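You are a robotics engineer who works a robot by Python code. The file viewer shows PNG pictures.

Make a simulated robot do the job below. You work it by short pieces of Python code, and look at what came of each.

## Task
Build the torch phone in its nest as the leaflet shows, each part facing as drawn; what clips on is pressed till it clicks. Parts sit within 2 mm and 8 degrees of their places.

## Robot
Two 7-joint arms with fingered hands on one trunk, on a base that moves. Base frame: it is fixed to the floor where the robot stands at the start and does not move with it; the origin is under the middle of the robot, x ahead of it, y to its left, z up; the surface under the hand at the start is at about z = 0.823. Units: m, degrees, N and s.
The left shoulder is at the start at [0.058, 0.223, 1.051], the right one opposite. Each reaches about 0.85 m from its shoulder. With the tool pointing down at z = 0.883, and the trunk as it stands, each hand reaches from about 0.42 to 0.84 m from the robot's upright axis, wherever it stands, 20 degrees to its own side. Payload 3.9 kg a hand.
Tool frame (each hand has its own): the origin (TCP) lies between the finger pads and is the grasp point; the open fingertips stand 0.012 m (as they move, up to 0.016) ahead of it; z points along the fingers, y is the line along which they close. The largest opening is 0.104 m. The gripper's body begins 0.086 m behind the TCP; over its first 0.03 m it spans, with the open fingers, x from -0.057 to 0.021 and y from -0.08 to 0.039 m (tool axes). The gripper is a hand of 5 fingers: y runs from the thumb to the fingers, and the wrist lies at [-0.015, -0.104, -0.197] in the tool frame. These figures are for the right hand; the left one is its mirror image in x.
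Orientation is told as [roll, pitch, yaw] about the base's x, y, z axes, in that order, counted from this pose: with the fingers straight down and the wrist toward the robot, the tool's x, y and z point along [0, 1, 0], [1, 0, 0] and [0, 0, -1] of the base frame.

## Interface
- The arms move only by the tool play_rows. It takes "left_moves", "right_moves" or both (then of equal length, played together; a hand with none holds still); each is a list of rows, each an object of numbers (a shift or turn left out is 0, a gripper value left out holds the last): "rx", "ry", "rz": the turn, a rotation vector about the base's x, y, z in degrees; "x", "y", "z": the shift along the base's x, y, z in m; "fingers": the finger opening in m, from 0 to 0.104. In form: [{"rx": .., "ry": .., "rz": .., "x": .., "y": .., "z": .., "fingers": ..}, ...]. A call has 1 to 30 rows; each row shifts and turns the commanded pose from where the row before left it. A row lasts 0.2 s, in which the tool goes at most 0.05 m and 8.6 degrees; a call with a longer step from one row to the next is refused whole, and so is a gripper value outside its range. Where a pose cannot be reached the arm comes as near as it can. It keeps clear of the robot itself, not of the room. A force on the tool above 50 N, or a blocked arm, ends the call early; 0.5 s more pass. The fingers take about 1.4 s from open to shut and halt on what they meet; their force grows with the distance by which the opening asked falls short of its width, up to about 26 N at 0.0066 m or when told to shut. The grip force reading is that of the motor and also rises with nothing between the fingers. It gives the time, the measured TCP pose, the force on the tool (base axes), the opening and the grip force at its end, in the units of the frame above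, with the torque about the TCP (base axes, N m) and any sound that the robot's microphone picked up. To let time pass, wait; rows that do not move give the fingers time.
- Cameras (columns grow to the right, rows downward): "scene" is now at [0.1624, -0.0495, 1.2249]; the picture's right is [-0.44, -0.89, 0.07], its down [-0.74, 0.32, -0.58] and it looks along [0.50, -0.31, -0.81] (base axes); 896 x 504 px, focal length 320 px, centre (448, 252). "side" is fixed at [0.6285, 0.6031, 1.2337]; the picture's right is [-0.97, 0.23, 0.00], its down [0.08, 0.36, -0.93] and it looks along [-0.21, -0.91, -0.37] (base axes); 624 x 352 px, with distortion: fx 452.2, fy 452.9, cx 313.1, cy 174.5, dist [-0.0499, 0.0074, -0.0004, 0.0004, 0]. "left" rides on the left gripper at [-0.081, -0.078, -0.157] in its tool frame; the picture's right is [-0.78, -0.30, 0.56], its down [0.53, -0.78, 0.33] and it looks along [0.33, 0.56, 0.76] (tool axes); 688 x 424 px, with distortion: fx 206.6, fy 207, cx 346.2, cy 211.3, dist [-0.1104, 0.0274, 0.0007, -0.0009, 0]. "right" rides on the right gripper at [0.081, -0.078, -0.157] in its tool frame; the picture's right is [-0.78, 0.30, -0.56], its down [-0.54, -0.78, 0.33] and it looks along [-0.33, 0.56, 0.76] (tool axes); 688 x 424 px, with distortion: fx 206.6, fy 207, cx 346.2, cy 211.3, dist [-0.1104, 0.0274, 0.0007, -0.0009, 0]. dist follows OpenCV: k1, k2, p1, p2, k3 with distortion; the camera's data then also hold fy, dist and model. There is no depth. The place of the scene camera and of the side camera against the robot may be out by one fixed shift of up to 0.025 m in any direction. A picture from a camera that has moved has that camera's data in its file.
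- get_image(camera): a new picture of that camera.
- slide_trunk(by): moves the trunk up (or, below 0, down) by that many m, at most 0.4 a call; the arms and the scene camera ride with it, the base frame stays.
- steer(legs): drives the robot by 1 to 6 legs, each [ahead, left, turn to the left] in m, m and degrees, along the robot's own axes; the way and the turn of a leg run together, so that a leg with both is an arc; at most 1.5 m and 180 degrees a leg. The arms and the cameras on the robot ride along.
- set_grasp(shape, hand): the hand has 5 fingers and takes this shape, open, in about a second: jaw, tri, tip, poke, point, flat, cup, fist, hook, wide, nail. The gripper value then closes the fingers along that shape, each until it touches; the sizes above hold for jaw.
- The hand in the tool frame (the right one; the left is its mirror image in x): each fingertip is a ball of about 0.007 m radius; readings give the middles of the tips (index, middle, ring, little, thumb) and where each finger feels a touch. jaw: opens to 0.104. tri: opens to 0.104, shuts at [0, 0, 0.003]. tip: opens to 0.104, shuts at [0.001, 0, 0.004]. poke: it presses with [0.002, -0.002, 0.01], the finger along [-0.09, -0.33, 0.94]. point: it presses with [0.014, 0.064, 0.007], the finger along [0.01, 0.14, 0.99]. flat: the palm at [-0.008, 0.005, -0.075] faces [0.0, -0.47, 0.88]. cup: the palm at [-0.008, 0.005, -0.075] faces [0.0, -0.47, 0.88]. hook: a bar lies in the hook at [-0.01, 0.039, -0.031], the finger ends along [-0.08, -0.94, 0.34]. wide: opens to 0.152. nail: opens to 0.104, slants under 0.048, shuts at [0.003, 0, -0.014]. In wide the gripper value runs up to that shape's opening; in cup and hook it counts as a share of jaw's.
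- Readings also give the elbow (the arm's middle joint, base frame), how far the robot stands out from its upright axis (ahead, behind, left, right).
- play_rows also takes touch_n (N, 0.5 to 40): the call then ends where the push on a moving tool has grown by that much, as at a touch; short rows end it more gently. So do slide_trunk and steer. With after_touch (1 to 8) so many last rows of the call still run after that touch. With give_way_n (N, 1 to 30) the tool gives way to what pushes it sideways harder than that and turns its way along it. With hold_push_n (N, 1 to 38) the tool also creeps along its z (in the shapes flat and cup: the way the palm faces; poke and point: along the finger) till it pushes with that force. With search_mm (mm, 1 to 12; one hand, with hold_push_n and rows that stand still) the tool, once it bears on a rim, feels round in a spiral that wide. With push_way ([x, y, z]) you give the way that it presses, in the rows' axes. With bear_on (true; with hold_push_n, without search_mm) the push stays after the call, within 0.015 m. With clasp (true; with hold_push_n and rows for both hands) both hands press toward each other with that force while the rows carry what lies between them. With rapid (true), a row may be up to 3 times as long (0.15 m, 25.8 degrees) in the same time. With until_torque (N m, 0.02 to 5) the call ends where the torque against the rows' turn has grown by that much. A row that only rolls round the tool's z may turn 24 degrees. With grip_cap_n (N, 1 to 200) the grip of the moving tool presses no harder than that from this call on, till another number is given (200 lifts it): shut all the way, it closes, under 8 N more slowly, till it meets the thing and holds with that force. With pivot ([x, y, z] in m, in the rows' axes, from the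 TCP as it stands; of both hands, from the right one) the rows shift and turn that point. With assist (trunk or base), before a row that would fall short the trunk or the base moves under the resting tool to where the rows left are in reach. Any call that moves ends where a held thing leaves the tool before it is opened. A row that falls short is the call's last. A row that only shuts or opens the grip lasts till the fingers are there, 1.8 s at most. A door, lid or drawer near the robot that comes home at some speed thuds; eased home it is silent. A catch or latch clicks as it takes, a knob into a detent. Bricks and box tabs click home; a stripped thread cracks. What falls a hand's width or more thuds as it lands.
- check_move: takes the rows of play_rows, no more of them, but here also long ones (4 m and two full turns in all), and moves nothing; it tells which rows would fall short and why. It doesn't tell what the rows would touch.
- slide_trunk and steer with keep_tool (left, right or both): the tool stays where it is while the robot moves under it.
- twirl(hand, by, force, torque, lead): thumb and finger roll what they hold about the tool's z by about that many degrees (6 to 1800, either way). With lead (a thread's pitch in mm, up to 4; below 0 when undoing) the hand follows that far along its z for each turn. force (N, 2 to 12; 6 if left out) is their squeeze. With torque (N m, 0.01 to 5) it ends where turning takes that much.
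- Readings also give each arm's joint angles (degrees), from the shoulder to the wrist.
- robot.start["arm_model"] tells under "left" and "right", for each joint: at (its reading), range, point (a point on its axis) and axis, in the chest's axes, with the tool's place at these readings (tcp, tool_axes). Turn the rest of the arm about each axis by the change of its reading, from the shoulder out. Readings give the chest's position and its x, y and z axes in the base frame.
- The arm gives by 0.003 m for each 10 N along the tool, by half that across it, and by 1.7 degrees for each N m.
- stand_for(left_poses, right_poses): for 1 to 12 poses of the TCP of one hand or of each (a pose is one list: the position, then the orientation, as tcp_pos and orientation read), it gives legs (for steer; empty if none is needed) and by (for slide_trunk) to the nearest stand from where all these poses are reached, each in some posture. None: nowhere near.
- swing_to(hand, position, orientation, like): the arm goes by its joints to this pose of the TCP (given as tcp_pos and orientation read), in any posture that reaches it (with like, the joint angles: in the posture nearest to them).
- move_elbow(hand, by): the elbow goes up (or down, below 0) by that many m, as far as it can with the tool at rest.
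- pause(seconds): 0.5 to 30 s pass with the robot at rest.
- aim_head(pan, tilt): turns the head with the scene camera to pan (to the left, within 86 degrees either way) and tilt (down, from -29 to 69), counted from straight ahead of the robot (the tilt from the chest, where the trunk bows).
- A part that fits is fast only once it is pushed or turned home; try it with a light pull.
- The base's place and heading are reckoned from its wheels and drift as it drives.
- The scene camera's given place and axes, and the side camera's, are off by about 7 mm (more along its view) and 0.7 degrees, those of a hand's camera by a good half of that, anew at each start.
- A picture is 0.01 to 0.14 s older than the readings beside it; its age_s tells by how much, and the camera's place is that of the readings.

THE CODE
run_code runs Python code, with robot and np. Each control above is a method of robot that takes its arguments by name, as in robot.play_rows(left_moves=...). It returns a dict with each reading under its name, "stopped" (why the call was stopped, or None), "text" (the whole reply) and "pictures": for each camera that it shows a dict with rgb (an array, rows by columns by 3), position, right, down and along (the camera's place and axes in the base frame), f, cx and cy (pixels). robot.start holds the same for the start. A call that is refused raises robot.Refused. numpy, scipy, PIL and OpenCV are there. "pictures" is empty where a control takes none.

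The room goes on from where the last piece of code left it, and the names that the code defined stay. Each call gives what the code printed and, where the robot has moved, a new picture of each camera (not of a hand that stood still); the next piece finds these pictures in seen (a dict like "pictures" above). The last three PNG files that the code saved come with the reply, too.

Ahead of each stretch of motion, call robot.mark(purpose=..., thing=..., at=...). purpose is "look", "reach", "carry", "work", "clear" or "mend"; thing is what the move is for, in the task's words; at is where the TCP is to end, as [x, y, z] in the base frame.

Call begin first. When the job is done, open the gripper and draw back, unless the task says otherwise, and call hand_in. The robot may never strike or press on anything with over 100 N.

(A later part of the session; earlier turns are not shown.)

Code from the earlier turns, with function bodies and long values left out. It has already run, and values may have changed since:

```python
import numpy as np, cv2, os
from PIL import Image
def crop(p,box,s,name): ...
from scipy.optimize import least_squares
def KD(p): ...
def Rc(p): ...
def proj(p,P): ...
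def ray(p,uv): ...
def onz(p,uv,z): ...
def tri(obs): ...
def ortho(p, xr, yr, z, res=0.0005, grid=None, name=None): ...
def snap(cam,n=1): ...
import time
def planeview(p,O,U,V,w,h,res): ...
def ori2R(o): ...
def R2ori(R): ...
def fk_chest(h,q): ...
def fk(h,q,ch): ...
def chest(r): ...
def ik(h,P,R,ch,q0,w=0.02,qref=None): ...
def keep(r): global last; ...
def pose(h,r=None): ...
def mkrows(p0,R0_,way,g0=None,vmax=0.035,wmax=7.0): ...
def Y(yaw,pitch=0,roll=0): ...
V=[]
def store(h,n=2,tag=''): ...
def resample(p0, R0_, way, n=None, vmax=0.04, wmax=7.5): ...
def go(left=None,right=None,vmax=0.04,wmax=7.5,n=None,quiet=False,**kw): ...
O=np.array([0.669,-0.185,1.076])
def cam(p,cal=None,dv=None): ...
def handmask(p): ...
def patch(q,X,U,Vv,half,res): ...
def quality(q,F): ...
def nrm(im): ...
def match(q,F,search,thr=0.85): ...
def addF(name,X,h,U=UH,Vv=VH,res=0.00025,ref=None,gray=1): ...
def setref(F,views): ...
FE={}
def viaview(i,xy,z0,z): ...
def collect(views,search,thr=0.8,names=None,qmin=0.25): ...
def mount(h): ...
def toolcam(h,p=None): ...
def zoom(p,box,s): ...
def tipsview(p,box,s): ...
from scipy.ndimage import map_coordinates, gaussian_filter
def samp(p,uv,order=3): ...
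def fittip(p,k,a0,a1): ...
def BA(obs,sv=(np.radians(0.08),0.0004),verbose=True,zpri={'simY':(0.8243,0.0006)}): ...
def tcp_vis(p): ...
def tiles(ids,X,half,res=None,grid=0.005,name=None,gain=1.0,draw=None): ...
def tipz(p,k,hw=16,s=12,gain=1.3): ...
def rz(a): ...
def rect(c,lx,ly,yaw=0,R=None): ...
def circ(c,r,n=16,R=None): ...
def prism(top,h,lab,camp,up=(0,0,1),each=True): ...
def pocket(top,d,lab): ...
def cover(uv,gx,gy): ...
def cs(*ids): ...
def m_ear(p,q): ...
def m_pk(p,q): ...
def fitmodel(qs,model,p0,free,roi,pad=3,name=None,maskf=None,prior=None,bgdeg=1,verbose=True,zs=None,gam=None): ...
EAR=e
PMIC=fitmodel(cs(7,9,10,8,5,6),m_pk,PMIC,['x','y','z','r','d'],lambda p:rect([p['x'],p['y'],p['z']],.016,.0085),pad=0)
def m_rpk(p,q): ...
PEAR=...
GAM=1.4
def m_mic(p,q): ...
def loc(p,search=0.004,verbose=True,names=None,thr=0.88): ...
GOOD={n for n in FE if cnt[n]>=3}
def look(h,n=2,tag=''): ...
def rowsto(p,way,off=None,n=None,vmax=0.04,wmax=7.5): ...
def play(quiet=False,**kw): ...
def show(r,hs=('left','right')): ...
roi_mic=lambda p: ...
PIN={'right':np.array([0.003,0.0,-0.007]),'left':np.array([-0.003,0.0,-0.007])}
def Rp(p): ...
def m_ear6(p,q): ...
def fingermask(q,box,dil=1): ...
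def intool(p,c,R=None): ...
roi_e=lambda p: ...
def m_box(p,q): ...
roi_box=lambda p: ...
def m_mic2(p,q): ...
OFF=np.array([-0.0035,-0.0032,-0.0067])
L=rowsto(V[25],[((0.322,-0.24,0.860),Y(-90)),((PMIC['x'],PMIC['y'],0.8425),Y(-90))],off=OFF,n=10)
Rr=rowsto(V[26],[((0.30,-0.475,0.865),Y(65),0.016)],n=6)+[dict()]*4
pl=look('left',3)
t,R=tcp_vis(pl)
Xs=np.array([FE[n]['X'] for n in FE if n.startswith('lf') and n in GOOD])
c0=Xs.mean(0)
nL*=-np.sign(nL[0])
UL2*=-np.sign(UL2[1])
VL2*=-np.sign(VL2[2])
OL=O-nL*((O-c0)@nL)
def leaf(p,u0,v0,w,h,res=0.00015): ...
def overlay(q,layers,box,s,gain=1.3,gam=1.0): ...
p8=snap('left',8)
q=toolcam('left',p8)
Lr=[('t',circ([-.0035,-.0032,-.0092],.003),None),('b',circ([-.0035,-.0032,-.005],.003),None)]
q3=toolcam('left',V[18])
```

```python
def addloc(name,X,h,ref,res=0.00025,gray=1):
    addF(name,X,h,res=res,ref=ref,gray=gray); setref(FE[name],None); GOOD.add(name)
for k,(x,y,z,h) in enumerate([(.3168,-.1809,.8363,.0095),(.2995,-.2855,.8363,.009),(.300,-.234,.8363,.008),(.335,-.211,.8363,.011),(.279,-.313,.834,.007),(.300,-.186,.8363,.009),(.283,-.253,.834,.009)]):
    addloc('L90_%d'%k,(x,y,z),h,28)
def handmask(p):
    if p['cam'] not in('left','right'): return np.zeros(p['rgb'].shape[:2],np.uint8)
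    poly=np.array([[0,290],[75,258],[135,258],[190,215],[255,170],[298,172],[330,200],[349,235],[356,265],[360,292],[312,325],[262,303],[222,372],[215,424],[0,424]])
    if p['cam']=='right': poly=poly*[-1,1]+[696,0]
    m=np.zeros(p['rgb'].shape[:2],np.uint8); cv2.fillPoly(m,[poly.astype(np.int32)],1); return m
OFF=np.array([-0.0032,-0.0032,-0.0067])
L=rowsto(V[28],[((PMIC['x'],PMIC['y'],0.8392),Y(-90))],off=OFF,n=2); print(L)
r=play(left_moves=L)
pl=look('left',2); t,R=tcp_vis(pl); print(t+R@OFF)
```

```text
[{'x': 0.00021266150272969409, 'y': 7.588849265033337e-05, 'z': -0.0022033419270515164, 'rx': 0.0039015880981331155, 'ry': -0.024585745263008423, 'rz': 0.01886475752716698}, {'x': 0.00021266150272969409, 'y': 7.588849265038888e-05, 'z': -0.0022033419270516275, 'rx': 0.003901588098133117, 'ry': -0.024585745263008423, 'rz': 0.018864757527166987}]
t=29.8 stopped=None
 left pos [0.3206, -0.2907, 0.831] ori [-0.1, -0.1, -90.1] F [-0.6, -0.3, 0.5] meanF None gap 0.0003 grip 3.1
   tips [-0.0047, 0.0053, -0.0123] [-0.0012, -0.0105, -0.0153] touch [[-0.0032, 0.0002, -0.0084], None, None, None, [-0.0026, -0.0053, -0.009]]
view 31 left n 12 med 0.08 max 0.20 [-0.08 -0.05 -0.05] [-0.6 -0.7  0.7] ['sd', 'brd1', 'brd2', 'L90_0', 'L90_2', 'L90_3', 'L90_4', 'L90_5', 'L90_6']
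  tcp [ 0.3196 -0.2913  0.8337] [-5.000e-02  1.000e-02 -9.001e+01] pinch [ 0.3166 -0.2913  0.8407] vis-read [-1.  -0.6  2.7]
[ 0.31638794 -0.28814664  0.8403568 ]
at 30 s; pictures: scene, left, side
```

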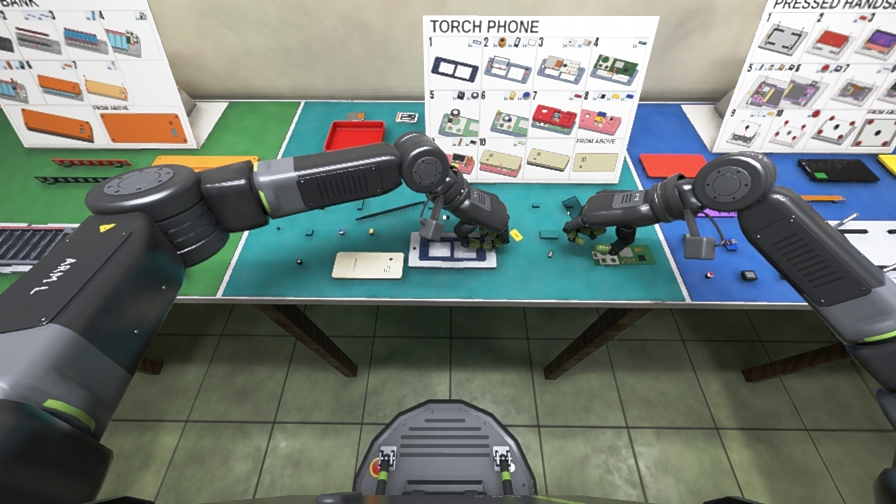

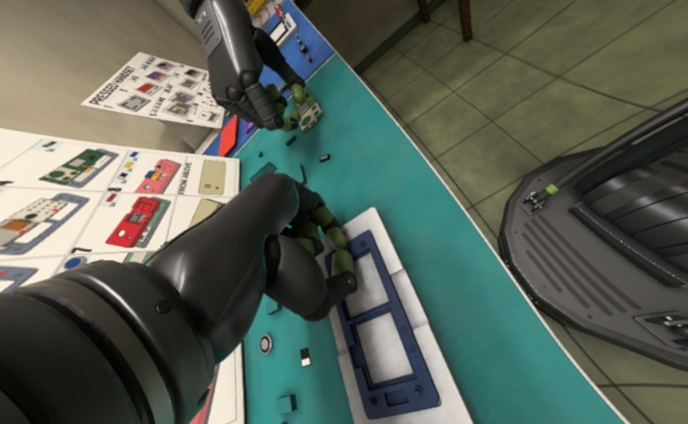

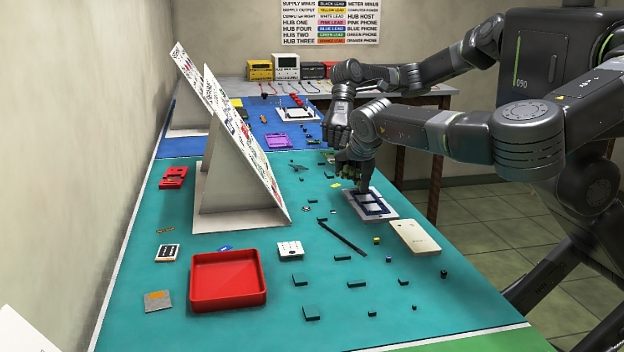

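```python
r=play(left_moves=[dict(x=-0.0003,y=-0.0005,z=-0.001),dict(z=-0.001)])
pl=look('left',2); t,R=tcp_vis(pl); print(t+R@OFF)
```

```text
t=30.6 stopped=None
 left pos [0.32, -0.2912, 0.8302] ori [-0.1, 0.1, -90.2] F [0.9, 0.2, -0.1] meanF None gap 0.0003 grip 3.6
   tips [-0.0047, 0.0053, -0.0123] [-0.0012, -0.0105, -0.0153] touch [[-0.0028, -0.0002, -0.0082], None, None, None, [-0.0019, -0.0059, -0.0071]]
view 32 left n 12 med 0.13 max 0.27 [-0.05  0.   -0.03] [-1.6  0.1  1.8] ['sd', 'brd1', 'brd2', 'L90_2', 'L90_3', 'L90_4', 'L90_5', 'L90_6']
  tcp [ 0.319  -0.2922  0.8311] [-7.000e-02 -5.000e-02 -9.005e+01] pinch [ 0.316  -0.2922  0.8381] vis-read [-1.  -1.   0.9]
[ 0.31581191 -0.28903069  0.83782563]
at 31 s; pictures: scene, side
```

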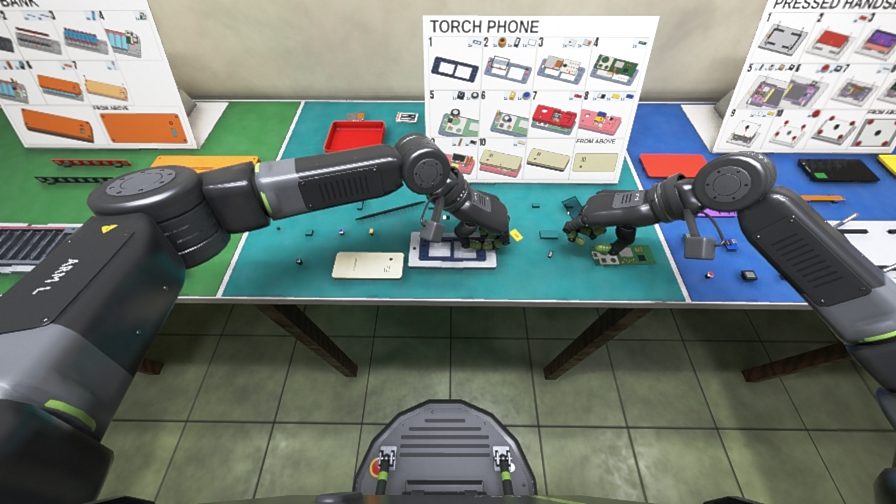

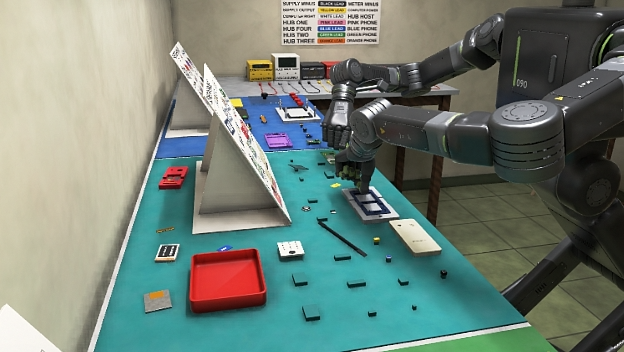

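```python
SV=np.r_[[np.radians(.15)]*3,[.0015]*3]
def look(h,n=2,tag='',off=None):
    p=store(h,n,tag); p['sv']=SV if h!='scene' else np.r_[[np.radians(.1)]*3,[.0006]*3]; loc(p)
    if h!='scene':
        t,R=tcp_vis(p); print('  tcp',np.round(t,4),np.round(R2ori(R),2).tolist(),'point',np.round(t+R@(PIN[h] if off is None else off),5),'vis-read',np.round((t-pose(h)[0])*1e3,1))
    return p
for i in (28,31,32):
    V[i]['sv']=SV; loc(V[i]); t,R=tcp_vis(V[i]); print(t+R@OFF)
r=play(left_moves=[dict(x=0.0001,y=0.0002,z=-0.0009),dict(z=-0.0009),dict(),dict()])
pl=look('left',2,off=OFF)
```

```text
view 28 left n 13 med 0.02 max 0.24 [-0.1   0.05  0.04] [-0.8  0.   0.1] ['sd', 'brd1', 'brd2', 'L90_0', 'L90_1', 'L90_2', 'L90_3', 'L90_4', 'L90_5', 'L90_6']
[ 0.31562843 -0.288819    0.84360903]
view 31 left n 12 med 0.07 max 0.21 [-0.08 -0.05 -0.05] [-0.7 -0.7  0.7] ['sd', 'brd1', 'brd2', 'L90_0', 'L90_2', 'L90_3', 'L90_4', 'L90_5', 'L90_6']
[ 0.31637943 -0.28814956  0.84037079]
view 32 left n 12 med 0.12 max 0.27 [-0.04  0.   -0.02] [-1.7  0.   1.9] ['sd', 'brd1', 'brd2', 'L90_2', 'L90_3', 'L90_4', 'L90_5', 'L90_6']
[ 0.31577871 -0.289029    0.83788447]
t=31.5 stopped=None
 left pos [0.3183, -0.2917, 0.8279] ori [-0.1, -0.1, -90.0] F [0.2, 0.4, 1.7] meanF [0.08, 0.29, 1.85] gap 0.0003 grip 2.9
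   tips [-0.0047, 0.0053, -0.0123] [-0.0012, -0.0105, -0.0153] touch [[-0.0041, 0.0021, -0.0072], None, None, None, [-0.0021, -0.006, -0.008]]
view 33 left n 12 med 0.10 max 0.26 [0.09 0.   0.12] [-0.9  0.3  0.1] ['sd', 'brd1', 'brd2', 'L90_2', 'L90_3', 'L90_4', 'L90_5', 'L90_6']
  tcp [ 0.3195 -0.2922  0.83  ] [-0.0, -0.05, -89.98] point [ 0.31631 -0.28899  0.83665] vis-read [ 1.2 -0.5  2.1]
at 31 s; pictures: scene, side
```

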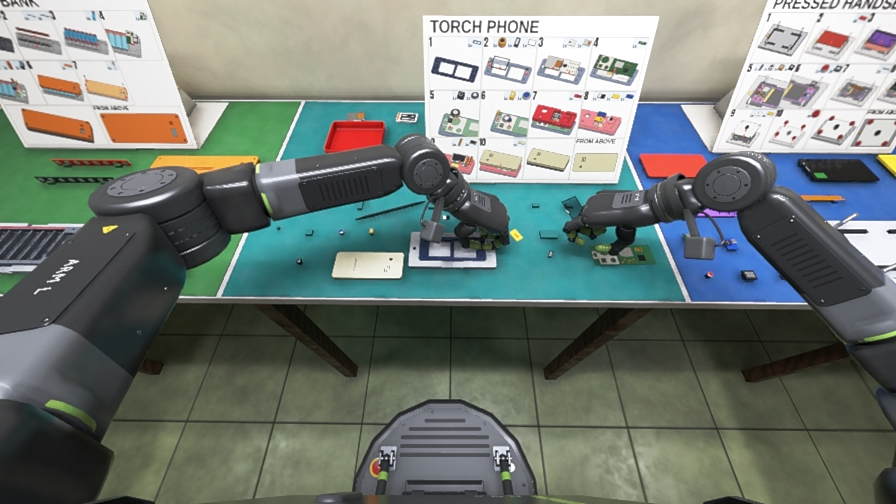

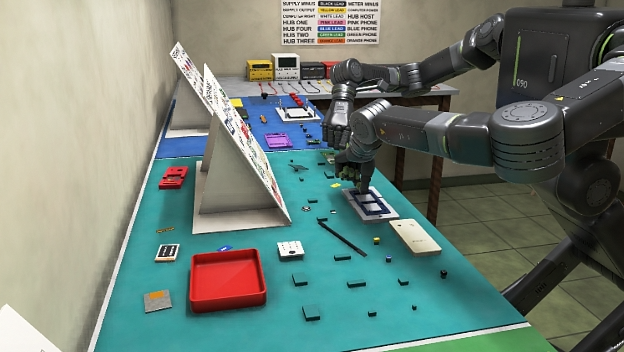

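```python
robot.mark(purpose='clear',thing='microphone',at=[0.32,-0.28,0.86])
r=play(left_moves=[dict(fingers=0.009),dict(z=0.004,fingers=0.014),dict(z=0.012)])
pl=look('left',3)
tiles([pl['i'],7],(PMIC['x'],PMIC['y'],0.8363),0.015,name='a.png',gain=1.8);
```

```text
t=33.1 stopped=None
 left pos [0.3189, -0.2902, 0.8439] ori [0.0, -0.1, -90.0] F [0.1, 0.6, -0.2] meanF None gap 0.0159 grip 0.1
   tips [-0.0024, 0.0155, -0.0142] [-0.0021, -0.0147, -0.0152] touch None
view 34 left n 12 med 0.16 max 0.41 [-0.05 -0.09  0.06] [-1.8  0.1  1.5] ['sd', 'brd2', 'L90_0', 'L90_1', 'L90_2', 'L90_3', 'L90_4', 'L90_5', 'L90_6']
  tcp [ 0.3191 -0.2916  0.8451] [0.03, 0.02, -90.01] point [ 0.31609 -0.29161  0.85209] vis-read [ 0.2 -1.4  1.2]
at 33 s; pictures: scene, left, side, a.png
```

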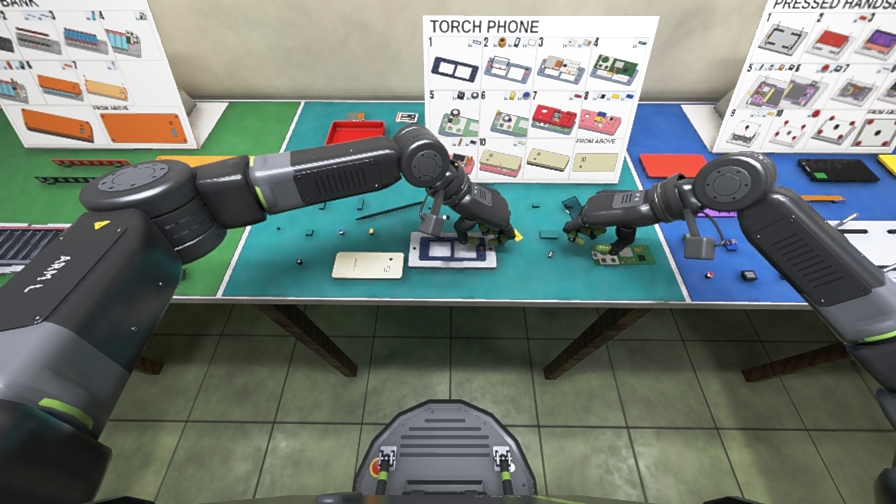

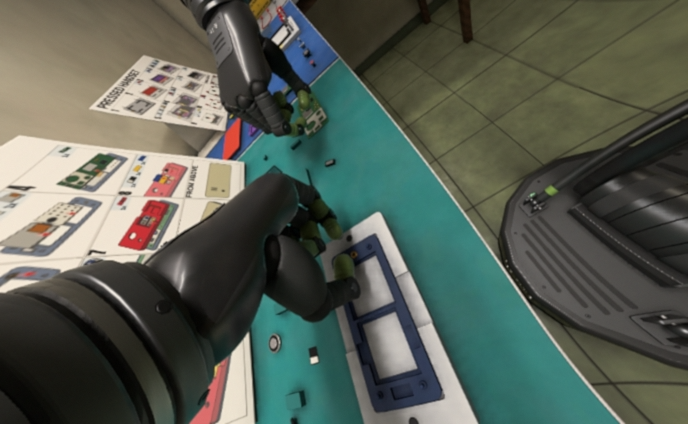

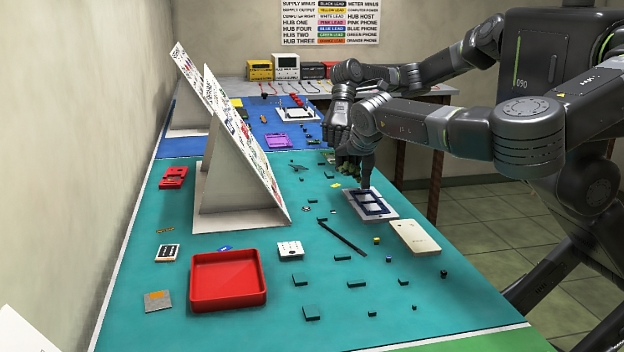

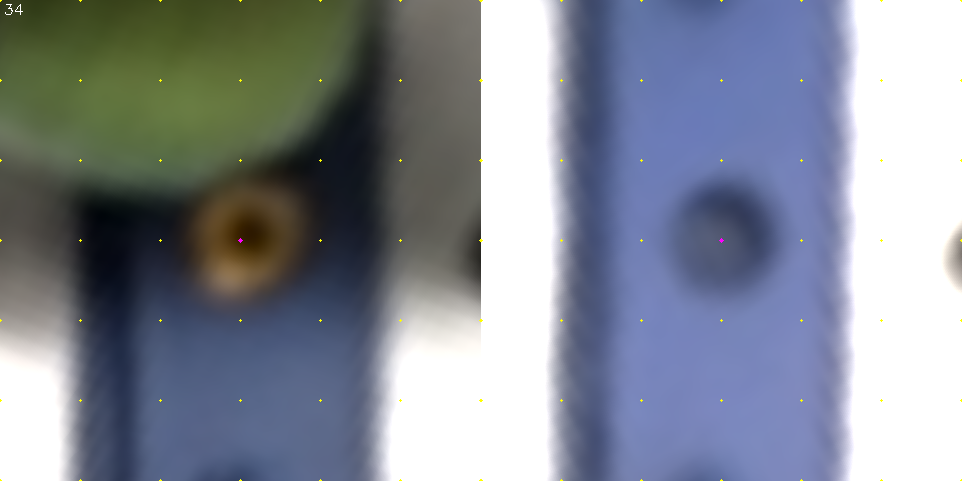

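```python
EAR2=fitmodel(cs(26,29,27,30),m_ear,dict(EAR,x=.3097,y=-.421,yaw=-25),['x','y','z','yaw','h'],lambda p:rect([p['x'],p['y'],p['z']-.001],.018,.012,p['yaw']),pad=2)
robot.mark(purpose='mend',thing='earpiece',at=[0.312,-0.422,0.8185])
YE=90+EAR2['yaw']
OFFR=np.array([0.0033,-0.001,-0.007])
L=rowsto(V[34],[((0.36,-0.22,0.885),Y(-75),0.03),((0.45,-0.09,0.895),Y(-35),0.048)],n=9)
Rr=rowsto(V[29],[((EAR2['x'],EAR2['y'],0.845),Y(YE),0.014),((EAR2['x'],EAR2['y'],0.8305),Y(YE))],off=OFFR,n=9)
r=play(left_moves=L,right_moves=Rr)
pl=look('left',2); pr=look('right',2,off=OFFR)
e=fitmodel([cam(pr)],m_ear,EAR2,['x','y','yaw'],lambda p:rect([p['x'],p['y'],p['z']-.001],.016,.010,p['yaw']),pad=1,maskf=fingermask,name='a.png'); print(intool(pr,[e['x'],e['y'],e['z']]))
```

```text
x=309.39(0.07) y=-420.98(0.04) z=828.07(0.10) yaw=-24.65(0.49) h=3.36(0.16) rms 7.1
t=35.8 stopped=None
 left pos [0.4514, -0.0861, 0.8871] ori [-0.2, 0.2, -35.0] F [-0.7, 0.5, 0.8] meanF None gap 0.049 grip 0.1
   tips [-0.0013, 0.0313, -0.013] [-0.0014, -0.0308, -0.0144] touch None
 right pos [0.3131, -0.4197, 0.8243] ori [0.0, -0.1, 65.1] F [0.9, 0.8, 0.0] meanF None gap 0.0135 grip 0.1
   tips [0.0036, 0.0132, -0.0127] [0.003, -0.015, -0.0153] touch None
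view 35 left n 13 med 0.14 max 0.45 [-0.13 -0.03  0.01] [ 0.   0.2 -0. ] ['screwL', 'screwR', 'covhole', 'simY', 'sd', 'spudL', 'led']
  tcp [ 0.4522 -0.0874  0.8867] [-0.28, 0.11, -35.04] point [ 0.45055 -0.08985  0.89372] vis-read [ 0.8 -1.3 -0.4]
view 36 right n 14 med 0.21 max 0.38 [-0.06  0.01  0.03] [-0.2  1.2 -0.2] ['screwL', 'screwR', 'sd', 'brd1', 'brd2', 'L90_4', 'L90_6']
  tcp [ 0.3123 -0.421   0.8235] [0.01, -0.14, 65.09] point [ 0.30891 -0.42058  0.8305 ] vis-read [-0.8 -1.3 -0.8]
x=309.21(0.16) y=-421.46(0.17) yaw=-28.18(2.36) rms 9.0
[ 2.66 -1.68 -4.57]
at 36 s; pictures: scene, right, left, side, a.png
```

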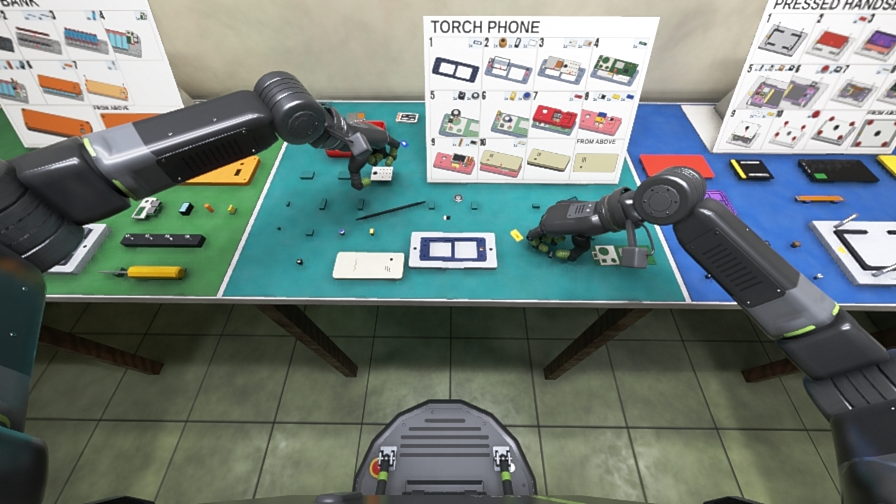

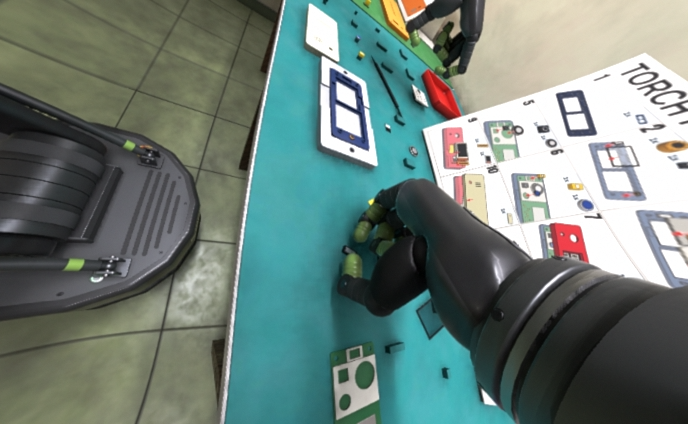

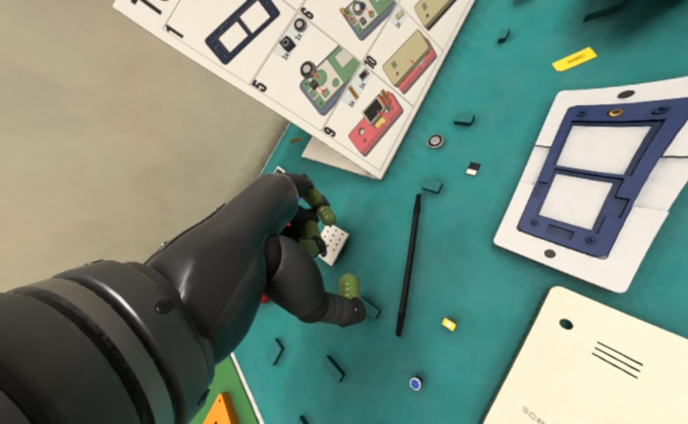

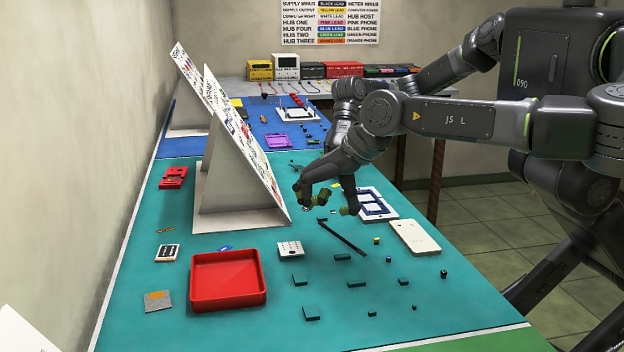

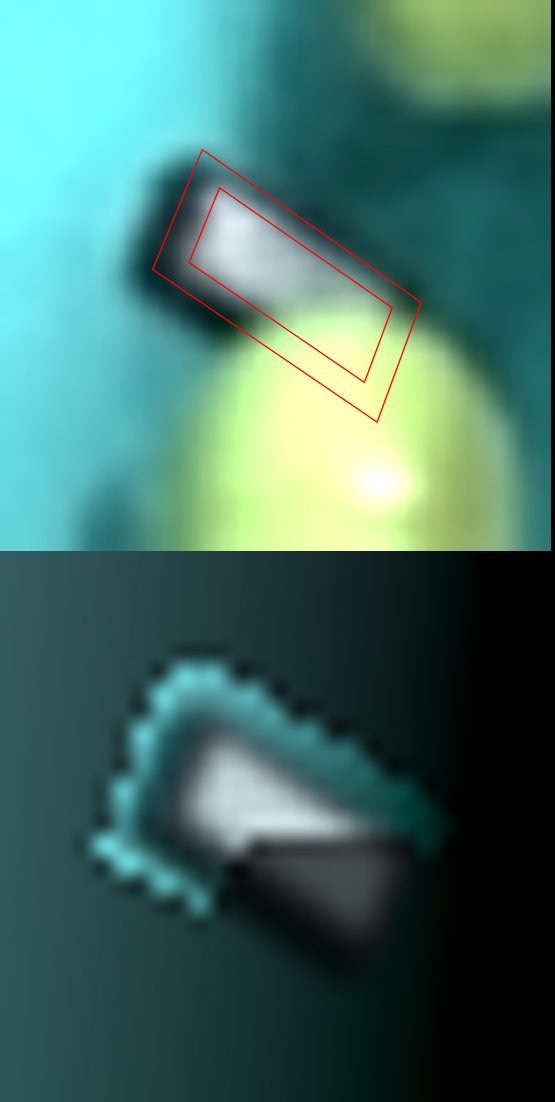

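```python
_q0=quality
def quality(q,F):
    if 'maxang' in F:
        a=cam(V[F['ref']])['position']-F['X']; b=q['position']-F['X']
        if np.degrees(np.arccos(min(1,a@b/np.linalg.norm(a)/np.linalg.norm(b))))>F['maxang']: return 0
    return _q0(q,F)
for n in FE:
    if n.startswith('L90'): FE[n]['maxang']=8
addF('simB',(0.627,-0.122,.8248),0.016); addF('covgrill',FE['covgrill']['X'],0.011,ref=9)
addF('spk',FE['spk']['X'],0.0065,ref=35)
vv=[V[i] for i in (0,1,2,5,6,7,8,9,10,11,12,13,14,19,23,25,26,28,29,34,35,36)]
names=[n for n in FE if not n.startswith('L90') and n not in('batt','mot','camm','simB','led')]
for n in names: FE[n].pop('T',None)
t0=time.time(); obs=collect(vv,0.003,0.9,names=names,qmin=0.3); obs=BA(obs); print(time.time()-t0)
for n in names:
    if not n.startswith('lf'): print(n,np.round(FE[n]['X'],4),sum(o[0]==n for o in obs))
```

```text
left [-0.26 -0.17 -0.25] [ 2.4 -0.8  4.4] +- [0.04 0.05 0.04] [0.2 0.2 0.4]
right [ 0.51 -0.14 -0.19] [-4.1 -0.8 -6.4] +- [0.06 0.04 0.05] [0.2 0.3 0.4]
scene [ 0.6  -0.1  -0.15] [ 12.4  -5.2 -11.3] +- [0.08 0.08 0.07] [0.7 0.7 0.6]
0 left 26 med 0.08 max 0.34 [-0.1   0.03  0.03] [ 0.1 -0.2 -0.4]
1 right 29 med 0.07 max 0.44 [ 0.01 -0.08  0.09] [0.2 0.3 0.2]
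2 scene 29 med 0.06 max 0.65 [ 0.   -0.   -0.01] [-0.  -0.1 -0. ]
5 left 21 med 0.07 max 0.13 [-0.02  0.06 -0.08] [ 0.4 -0.7 -0.6]
6 right 23 med 0.07 max 0.11 [-0.03 -0.03 -0.09] [-0.1 -1.   0.2]
7 left 16 med 0.08 max 0.15 [-0.09 -0.09  0.02] [ 0.2 -0.1  0.2]
8 right 15 med 0.07 max 0.17 [ 0.03 -0.07  0.03] [ 0.3 -0.   0.6]
9 left 14 med 0.06 max 0.13 [ 0.07 -0.02  0.05] [ 0.2  0.8 -0. ]
10 right 7 med 0.04 max 0.25 [-0.09  0.04 -0.02] [ 0.3  0.1 -0.6]
11 left 7 med 0.08 max 0.14 [ 0.09  0.08 -0.1 ] [-0.9  0.1 -0.4]
12 scene 27 med 0.04 max 0.62 [-0.    0.    0.01] [0.  0.1 0. ]
13 left 3 med 0.11 max 0.36 [-0.11 -0.06  0.09] [ 0.4 -0.2  0.6]
14 right 6 med 0.04 max 0.08 [-0.02  0.01 -0.05] [ 0.3 -0.4 -0. ]
19 right 8 med 0.04 max 0.09 [-0.01  0.04  0.04] [0.  0.4 0.1]
23 left 3 med 0.13 max 0.17 [ 0.02 -0.08  0.01] [0.2 0.2 0.1]
25 left 6 med 0.09 max 0.12 [ 0.06  0.05 -0.08] [ 0.1 -0.6 -0.2]
26 right 7 med 0.05 max 0.11 [ 0.05  0.07 -0.04] [-0.4  0.3 -0.5]
28 left 7 med 0.06 max 0.11 [-0.02  0.06  0.02] [-0.2 -0.1 -0.3]
29 right 12 med 0.05 max 0.17 [ 0.02 -0.11  0.03] [-1.  -0.1  0.2]
34 left 6 med 0.06 max 0.11 [-0.07 -0.08 -0.05] [-0.5  0.2  0.5]
35 left 14 med 0.07 max 0.22 [-0.03  0.02  0.02] [0.1 0.3 0.3]
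36 right 12 med 0.06 max 0.39 [-0.05  0.03  0.05] [ 0.2  0.8 -0. ]
34.3599750995636
screwL [ 0.3172 -0.163   0.8343] 12
screwR [ 0.3165 -0.3067  0.8344] 15
covhole [ 0.2943 -0.1204  0.8327] 13
covgrill [ 0.2728 -0.1151  0.8327] 3
covtext [ 0.2822 -0.0558  0.8321] 2
simY [ 0.3563 -0.3618  0.8243] 11
sd [ 0.4001 -0.2229  0.8245] 13
spk [ 0.4531 -0.247   0.8275] 4
brd1 [ 0.3177 -0.523   0.8271] 13
brd2 [ 0.2964 -0.5278  0.8272] 13
brd3 [ 0.3038 -0.5921  0.826 ] 8
brd4 [ 0.3165 -0.5662  0.825 ] 8
keydot [ 0.5201 -0.0748  0.8345] 0
spudL [ 0.3956 -0.0384  0.8245] 7
at 36 s; pictures: none, as the robot has not moved
```

```python
for n in list(FE):
    if n.startswith('L90'): FE.pop(n); GOOD.discard(n)
GOOD={n for n in names if sum(o[0]==n for o in obs)>=3}
for n in GOOD: setref(FE[n],vv)
def edgepts(q,A,B,n=None,w=2.2,inside=None,thr=12):
    """sub-pixel edge points near the projected segment; inside: 3D point on the bright side"""
    A=np.array(A,float);B=np.array(B,float); n=n or max(3,int(np.linalg.norm(B-A)/0.004))
    s=np.linspace(0,1,n); P=A+s[:,None]*(B-A); d=(B-A)/np.linalg.norm(B-A)
    u=proj(q,P); T=proj(q,P+d*1e-3)-u; T/=np.linalg.norm(T,axis=1)[:,None]; N=np.c_[T[:,1],-T[:,0]]
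    if inside is not None:
        N*=np.sign(((proj(q,P+np.array(inside)*1e-3)-u)*N).sum(1))[:,None]
    H,W=q['rgb'].shape[:2]; v=P-q['position']
    ok=np.isfinite(u).all(1)&(u[:,0]>5)&(u[:,1]>5)&(u[:,0]<W-6)&(u[:,1]<H-6)&((v@q['along'])/np.linalg.norm(v,axis=1)>0.48)
    if 'mask' not in q: q['mask']=handmask(q)
    out=[]; rr=np.arange(-w-1,w+1.01,0.1)
    for k in np.where(ok)[0]:
        if q['mask'][int(u[k,1]),int(u[k,0])]: continue
        pr=np.mean([samp(q,u[k]+T[k]*t+rr[:,None]*N[k]) for t in(-1,0,1)],0)
        f=255*((pr[:,0]*.7+pr[:,1]*.3)/255).clip(0)**GAM
        g=gaussian_filter(np.gradient(f)*10,2.5); g=g if inside is not None else np.abs(g)
        j=10+np.argmax(g[10:-10])
        if g[j]<thr or j in(10,len(g)-11): continue
        lo,hi=max(j-8,0),j+9; ww=np.clip(g[lo:hi]-0.6*g[j],0,None)
        out.append((P[k],u[k]+N[k]*(rr[lo:hi]@ww/ww.sum()),N[k]))
    return out
NEST=dict(x=.31685,y=-.23485,z=.834,yaw=-.28,ha=.039,hb=.0815)
def NP(a,b,z=None,N=None):
    N=N or NEST; p=np.array([N['x'],N['y'],0])+rz(N['yaw'])@[a,b,0]; p[2]=N['z'] if z is None else z; return p
def nestsegs(N):
    S_=[]
    for sa in(1,-1):
        for sb in(1,-1): S_.append(((sa*N['ha'],sb*.024),(sa*N['ha'],sb*.074),(-sa,0,0)))
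    for sb in(1,-1): S_.append(((-.032,sb*N['hb']),(.032,sb*N['hb']),(0,-sb,0)))
    return S_
def nestobs(q,N=None):
    N=N or NEST; O_=[]
    for k,(A,B,ins) in enumerate(nestsegs(N)):
        for P,u,n in edgepts(q,NP(*A,N=N),NP(*B,N=N),inside=ins): O_.append((k,np.linalg.norm(P-NP(*A,N=N))/np.linalg.norm(np.subtract(B,A)),u,n))
    return O_
def nestres(q,O_,N):
    S_=nestsegs(N); E=[(NP(*A,N=N),NP(*B,N=N)) for A,B,_ in S_]
    P=np.array([E[k][0]+(E[k][1]-E[k][0])*s for k,s,u,n in O_])
    return ((proj(q,P)-np.array([o[2] for o in O_]))*np.array([o[3] for o in O_])).sum(1)
ids=[5,6,7,8,9,10,14,19,25,26,28,29,34,35,36]
for it in range(2):
    D=[(q,nestobs(q)) for q in cs(*ids)]; keys=list(NEST)
    s=least_squares(lambda x:np.concatenate([nestres(q,O_,dict(zip(keys,x))) for q,O_ in D]),[NEST[k] for k in keys],loss='soft_l1',f_scale=0.15,x_scale=[1e-3,1e-3,1e-3,1,1e-3,1e-3]); NEST=dict(zip(keys,s.x))
print(NEST)
for q,O_ in D:
    r_=nestres(q,O_,NEST); ks=np.array([o[0] for o in O_]); print(q['i'],[round(float(np.median(r_[ks==k])),2) if (ks==k).any() else None for k in range(6)])
```

```text
{'x': np.float64(0.3170911734591303), 'y': np.float64(-0.23489413689849922), 'z': np.float64(0.8336574892037107), 'yaw': np.float64(-0.40503137754120305), 'ha': np.float64(0.038975869488755796), 'hb': np.float64(0.08088225404983401)}
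5 [0.01, 0.03, 0.04, 0.06, -0.06, -0.01]
6 [0.11, 0.11, -0.19, -0.14, -0.08, -0.22]
7 [-0.0, 0.08, 0.02, 0.01, -0.06, -0.06]
8 [-0.1, 0.03, -0.04, -0.11, -0.08, 0.03]
9 [0.03, 0.08, 0.11, 0.01, 0.05, 0.03]
10 [-0.04, 0.05, 0.01, 0.0, 0.05, -0.1]
14 [-0.08, -0.06, 0.07, 0.03, -0.13, -0.04]
19 [-0.0, -0.01, 0.18, 0.15, 0.16, 0.03]
25 [0.04, -0.01, 0.19, 0.28, 0.19, 0.44]
26 [0.01, 0.08, 0.14, 0.12, 0.09, 0.04]
28 [-0.29, None, 0.54, 0.22, None, 0.4]
29 [None, 0.14, -0.3, -0.07, 0.06, -0.15]
34 [-0.11, None, -0.19, -0.17, None, -0.03]
35 [-0.08, -0.05, -0.35, None, -0.05, -0.06]
36 [0.03, 0.13, -0.07, 0.13, 0.08, 0.05]
at 36 s; pictures: none, as the robot has not moved
```

```python
def rob(r,c=1.5): return np.sign(r)*np.sqrt(2*c*c*(np.sqrt(1+(r/c)**2)-1))
def loc(p,search=0.004,verbose=True,names=None,thr=0.88,edges=True):
    sv=p.get('sv',SV); x=p.get('dv',np.zeros(6)); ob=[];O_=[]
    for it in range(3):
        if it<2: ob=collect([p],search if it==0 else 0.002,thr,names=[n for n in FE if 'T' in FE[n] and n in GOOD and (names is None or n in names)] or ['-'])
        O_=nestobs(cam(p)) if edges and (it>0 or not ob) else []
        X=np.array([FE[o[0]]['X'] for o in ob]); uv=np.array([o[2] for o in ob])
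        def f(x):
            q=cam(p,None,x); r=[(x-p.get('dv0',np.zeros(6)))/sv]
            if ob: r.append(rob(((proj(q,X)-uv)/0.1).ravel()))
            if O_: r.append(rob(nestres(q,O_,NEST)/0.15)/3.0)
            return np.concatenate(r)
        s=least_squares(f,x,x_scale=1e-3); x=s.x; p['dv']=x
    e=np.linalg.norm(proj(cam(p),X)-uv,axis=1) if ob else np.zeros(1); p['ob']=ob; p['cov']=np.linalg.inv(s.jac.T@s.jac)
    if verbose: print('view',p['i'],p['cam'],'n',len(ob),'med %.2f max %.2f'%(np.median(e),e.max()),'edges',len(O_),'%.2f'%(np.median(np.abs(nestres(cam(p),O_,NEST))) if O_ else 0),np.round(np.degrees(x[:3]),2),np.round(x[3:]*1e3,1),[o[0] for o in ob if not o[0].startswith('lf')])
    return p
for i in (5,6,7,8,9,10,26,27,28,29,30,31,33,34,35,36):
    V[i]['sv']=np.r_[[np.radians(.1)]*3,[.0007]*3]; loc(V[i],verbose=i>27)
PEAR=fitmodel(cs(7,9,28,34,35,6),m_rpk,PEAR,['x','y','z','lx','ly','d','yaw','blur'],lambda p:rect([p['x'],p['y'],p['z']],.024,.0115),pad=0,name='c.png')
PMIC=fitmodel(cs(7,9,10,8,5,6),m_pk,PMIC,['x','y','z','r','d'],lambda p:rect([p['x'],p['y'],p['z']],.016,.0085),pad=0)
EAR2=fitmodel(cs(26,29,27,30),m_ear,EAR2,['x','y','z','yaw','h','lx','ly'],lambda p:rect([p['x'],p['y'],p['z']-.001],.018,.012,p['yaw']),pad=2)
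print(intool(V[36],[EAR2['x'],EAR2['y'],EAR2['z']]),tcp_vis(V[36])[0],tcp_vis(V[33])[0])
```

```text
view 28 left n 7 med 0.14 max 0.21 edges 39 0.04 [-0.05  0.08 -0.04] [ 0.2  0.2 -0.4] ['sd', 'spk', 'brd1', 'brd2']
view 29 right n 13 med 0.08 max 0.21 edges 54 0.12 [ 0.02 -0.14  0.05] [-1.1 -0.2 -0. ] ['covhole', 'simY', 'brd3', 'brd4']
view 30 scene n 23 med 0.06 max 0.40 edges 56 0.10 [-0.01 -0.    0.  ] [ 0.1  0.1 -0.3] ['screwL', 'covhole', 'sd', 'brd3', 'spudL']
view 31 left n 7 med 0.14 max 0.24 edges 39 0.05 [-0.07 -0.02 -0.15] [ 0.4 -0.3  0. ] ['sd', 'spk', 'brd1', 'brd2']
view 33 left n 8 med 0.09 max 0.28 edges 37 0.08 [0.11 0.04 0.02] [ 0.2  0.6 -0.5] ['sd', 'spk', 'brd1', 'brd2']
view 34 left n 6 med 0.12 max 0.17 edges 41 0.05 [-0.02 -0.07 -0.03] [-0.6  0.1  0.8] ['sd', 'spk', 'brd2']
view 35 left n 14 med 0.15 max 0.96 edges 63 0.09 [-0.05  0.01  0.02] [0.  0.4 0.2] ['screwL', 'screwR', 'covhole', 'covgrill', 'simY', 'sd', 'spk', 'spudL']
view 36 right n 12 med 0.13 max 0.35 edges 80 0.06 [-0.08  0.02  0.03] [0.2 1.  0.1] ['screwL', 'screwR', 'sd', 'brd1', 'brd2']
x=317.57(0.03) y=-181.10(0.02) z=835.82(0.08) lx=15.43(0.06) ly=7.69(0.05) d=3.82(0.16) yaw=-0.30(0.22) blur=1.01(0.03) rms 3.6
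x=316.64(0.06) y=-288.71(0.06) z=835.81(0.11) r=3.46(0.05) d=3.27(0.25) rms 3.0
x=310.34(0.07) y=-421.12(0.04) z=827.62(0.10) yaw=-24.50(0.46) h=3.50(0.19) lx=14.72(0.18) ly=6.62(0.12) rms 7.0
[ 2.2  -0.79 -3.84] [ 0.3126717  -0.42132239  0.82378331] [ 0.32038005 -0.29196273  0.82928815]
at 36 s; pictures: c.png
```

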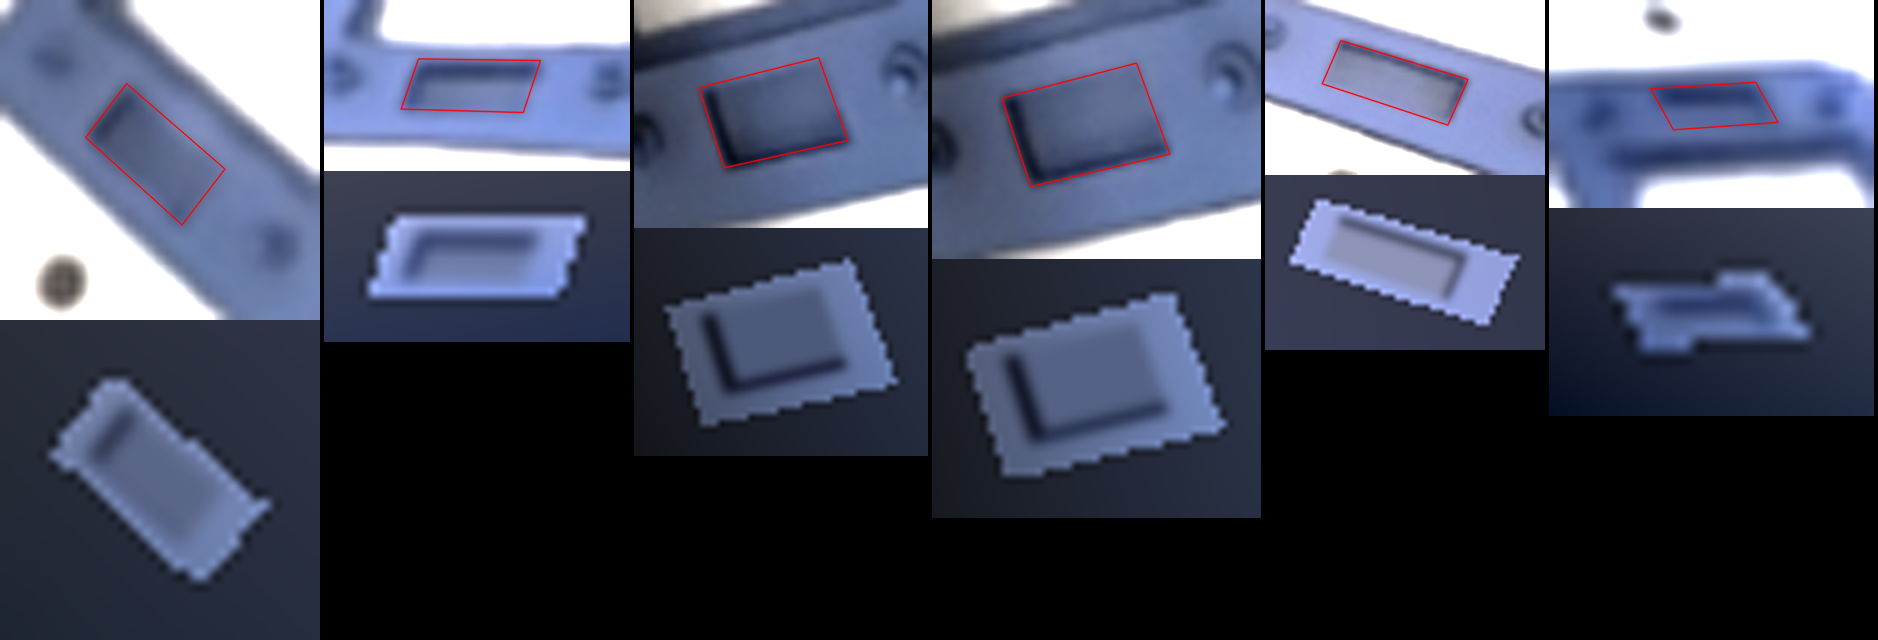

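```python
Rr=rowsto(V[36],[((EAR2['x'],EAR2['y'],EAR2['z']),Y(90+EAR2['yaw']))],off=np.array([0.0033,-0.001,-0.0092]),n=2)
r=play(right_moves=Rr)
pr=look('right',2,off=OFFR)
e=fitmodel([cam(pr)],m_ear,EAR2,['x','y'],lambda p:rect([p['x'],p['y'],p['z']-.001],.016,.010,p['yaw']),pad=1,maskf=fingermask,name='a.png'); print(intool(pr,[e['x'],e['y'],e['z']]),intool(pr,[EAR2['x'],EAR2['y'],EAR2['z']]))
zt=intool(pr,[EAR2['x'],EAR2['y'],EAR2['z']])[2]
if -10.0<zt<-8.6:
    r=play(right_moves=[dict(fingers=0.0),dict(),dict(),dict()],grip_cap_n=3)
    pr=look('right',3,off=OFFR)
    Image.fromarray(zoom(pr,(330,225,380,275),12)).save('b.png')
```

```text
t=36.5 stopped=None
 right pos [0.313, -0.4211, 0.8184] ori [-0.2, 0.3, 65.5] F [-0.5, -0.3, -0.9] meanF None gap 0.0135 grip 0.0
   tips [0.0036, 0.0132, -0.0127] [0.003, -0.015, -0.0153] touch None
view 37 right n 12 med 0.11 max 0.36 edges 80 0.07 [ 0.01  0.06 -0.02] [-0.9 -0.7  0.7] ['screwL', 'screwR', 'sd', 'brd1', 'brd2']
  tcp [ 0.3136 -0.4211  0.8195] [-0.11, 0.38, 65.59] point [ 0.31021 -0.4206   0.82646] vis-read [0.6 0.  1.1]
x=310.33(0.15) y=-421.16(0.12) rms 8.6
[ 2.95 -1.47 -8.16] [ 2.96 -1.43 -8.16]
at 37 s; pictures: scene, right, side, a.png
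```

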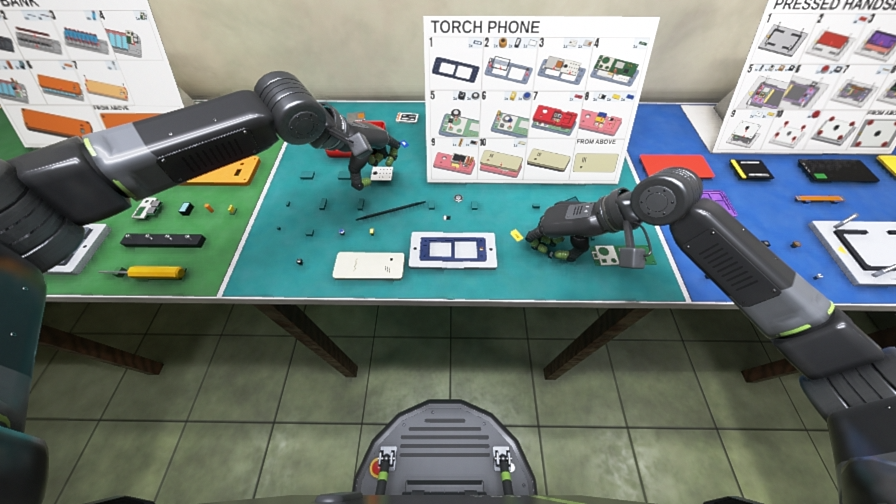

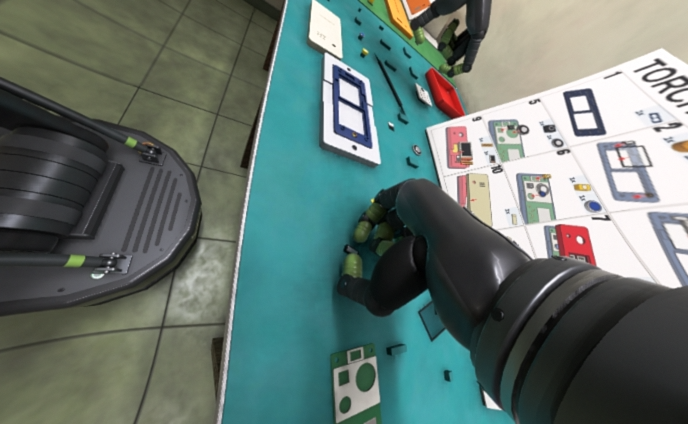

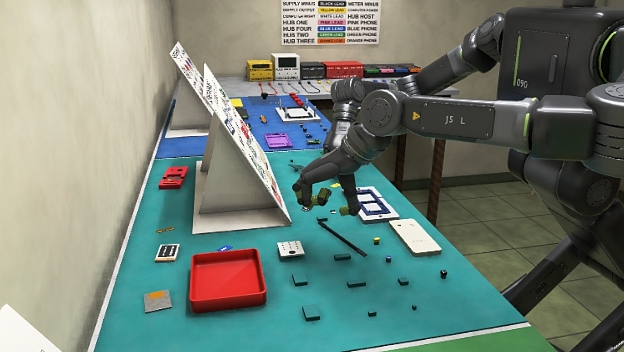

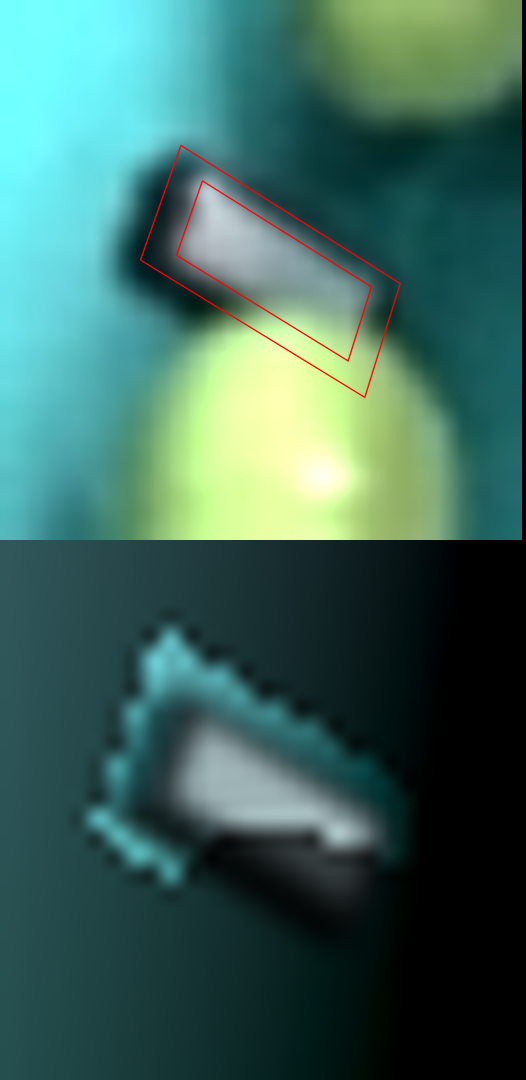

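```python
r=play(right_moves=[dict(z=-0.0009),dict(),dict(fingers=0.0),dict(),dict(),dict()],grip_cap_n=3)
pr=look('right',3,off=OFFR)
e=fitmodel([cam(pr)],m_ear,EAR2,['x','y','yaw'],lambda p:rect([p['x'],p['y'],p['z']-.001],.018,.012,p['yaw']),pad=1,maskf=fingermask,name='a.png',prior={'yaw':(-24.5,3)}); print(intool(pr,[e['x'],e['y'],e['z']]))
Image.fromarray(zoom(pr,(330,225,380,275),12)).save('b.png')
```

```text
t=38.5 stopped=None
 right pos [0.3136, -0.4209, 0.8183] ori [-0.3, 0.3, 65.5] F [0.8, 0.4, 1.1] meanF [0.05, 0.08, 0.28] gap 0.0026 grip 3.0
   tips [0.0051, 0.0066, -0.0136] [0.0023, -0.0123, -0.0149] touch [[0.0001, 0.0, -0.0078], None, None, None, [-0.0004, -0.0069, -0.0077]]
view 38 right n 12 med 0.13 max 0.40 edges 80 0.08 [-0.17  0.04 -0.03] [-0.1  0.2 -0.8] ['screwL', 'screwR', 'sd', 'brd1', 'brd2']
  tcp [ 0.3136 -0.4214  0.8181] [-0.15, 0.36, 65.58] point [ 0.31018 -0.42091  0.82506] vis-read [-0.  -0.5 -0.2]
x=309.79(0.18) y=-423.26(0.25) yaw=-25.07(2.96) rms 7.2
[ 2.68 -3.31 -9.55]
at 39 s; pictures: scene, right, side, a.png, b.png
```

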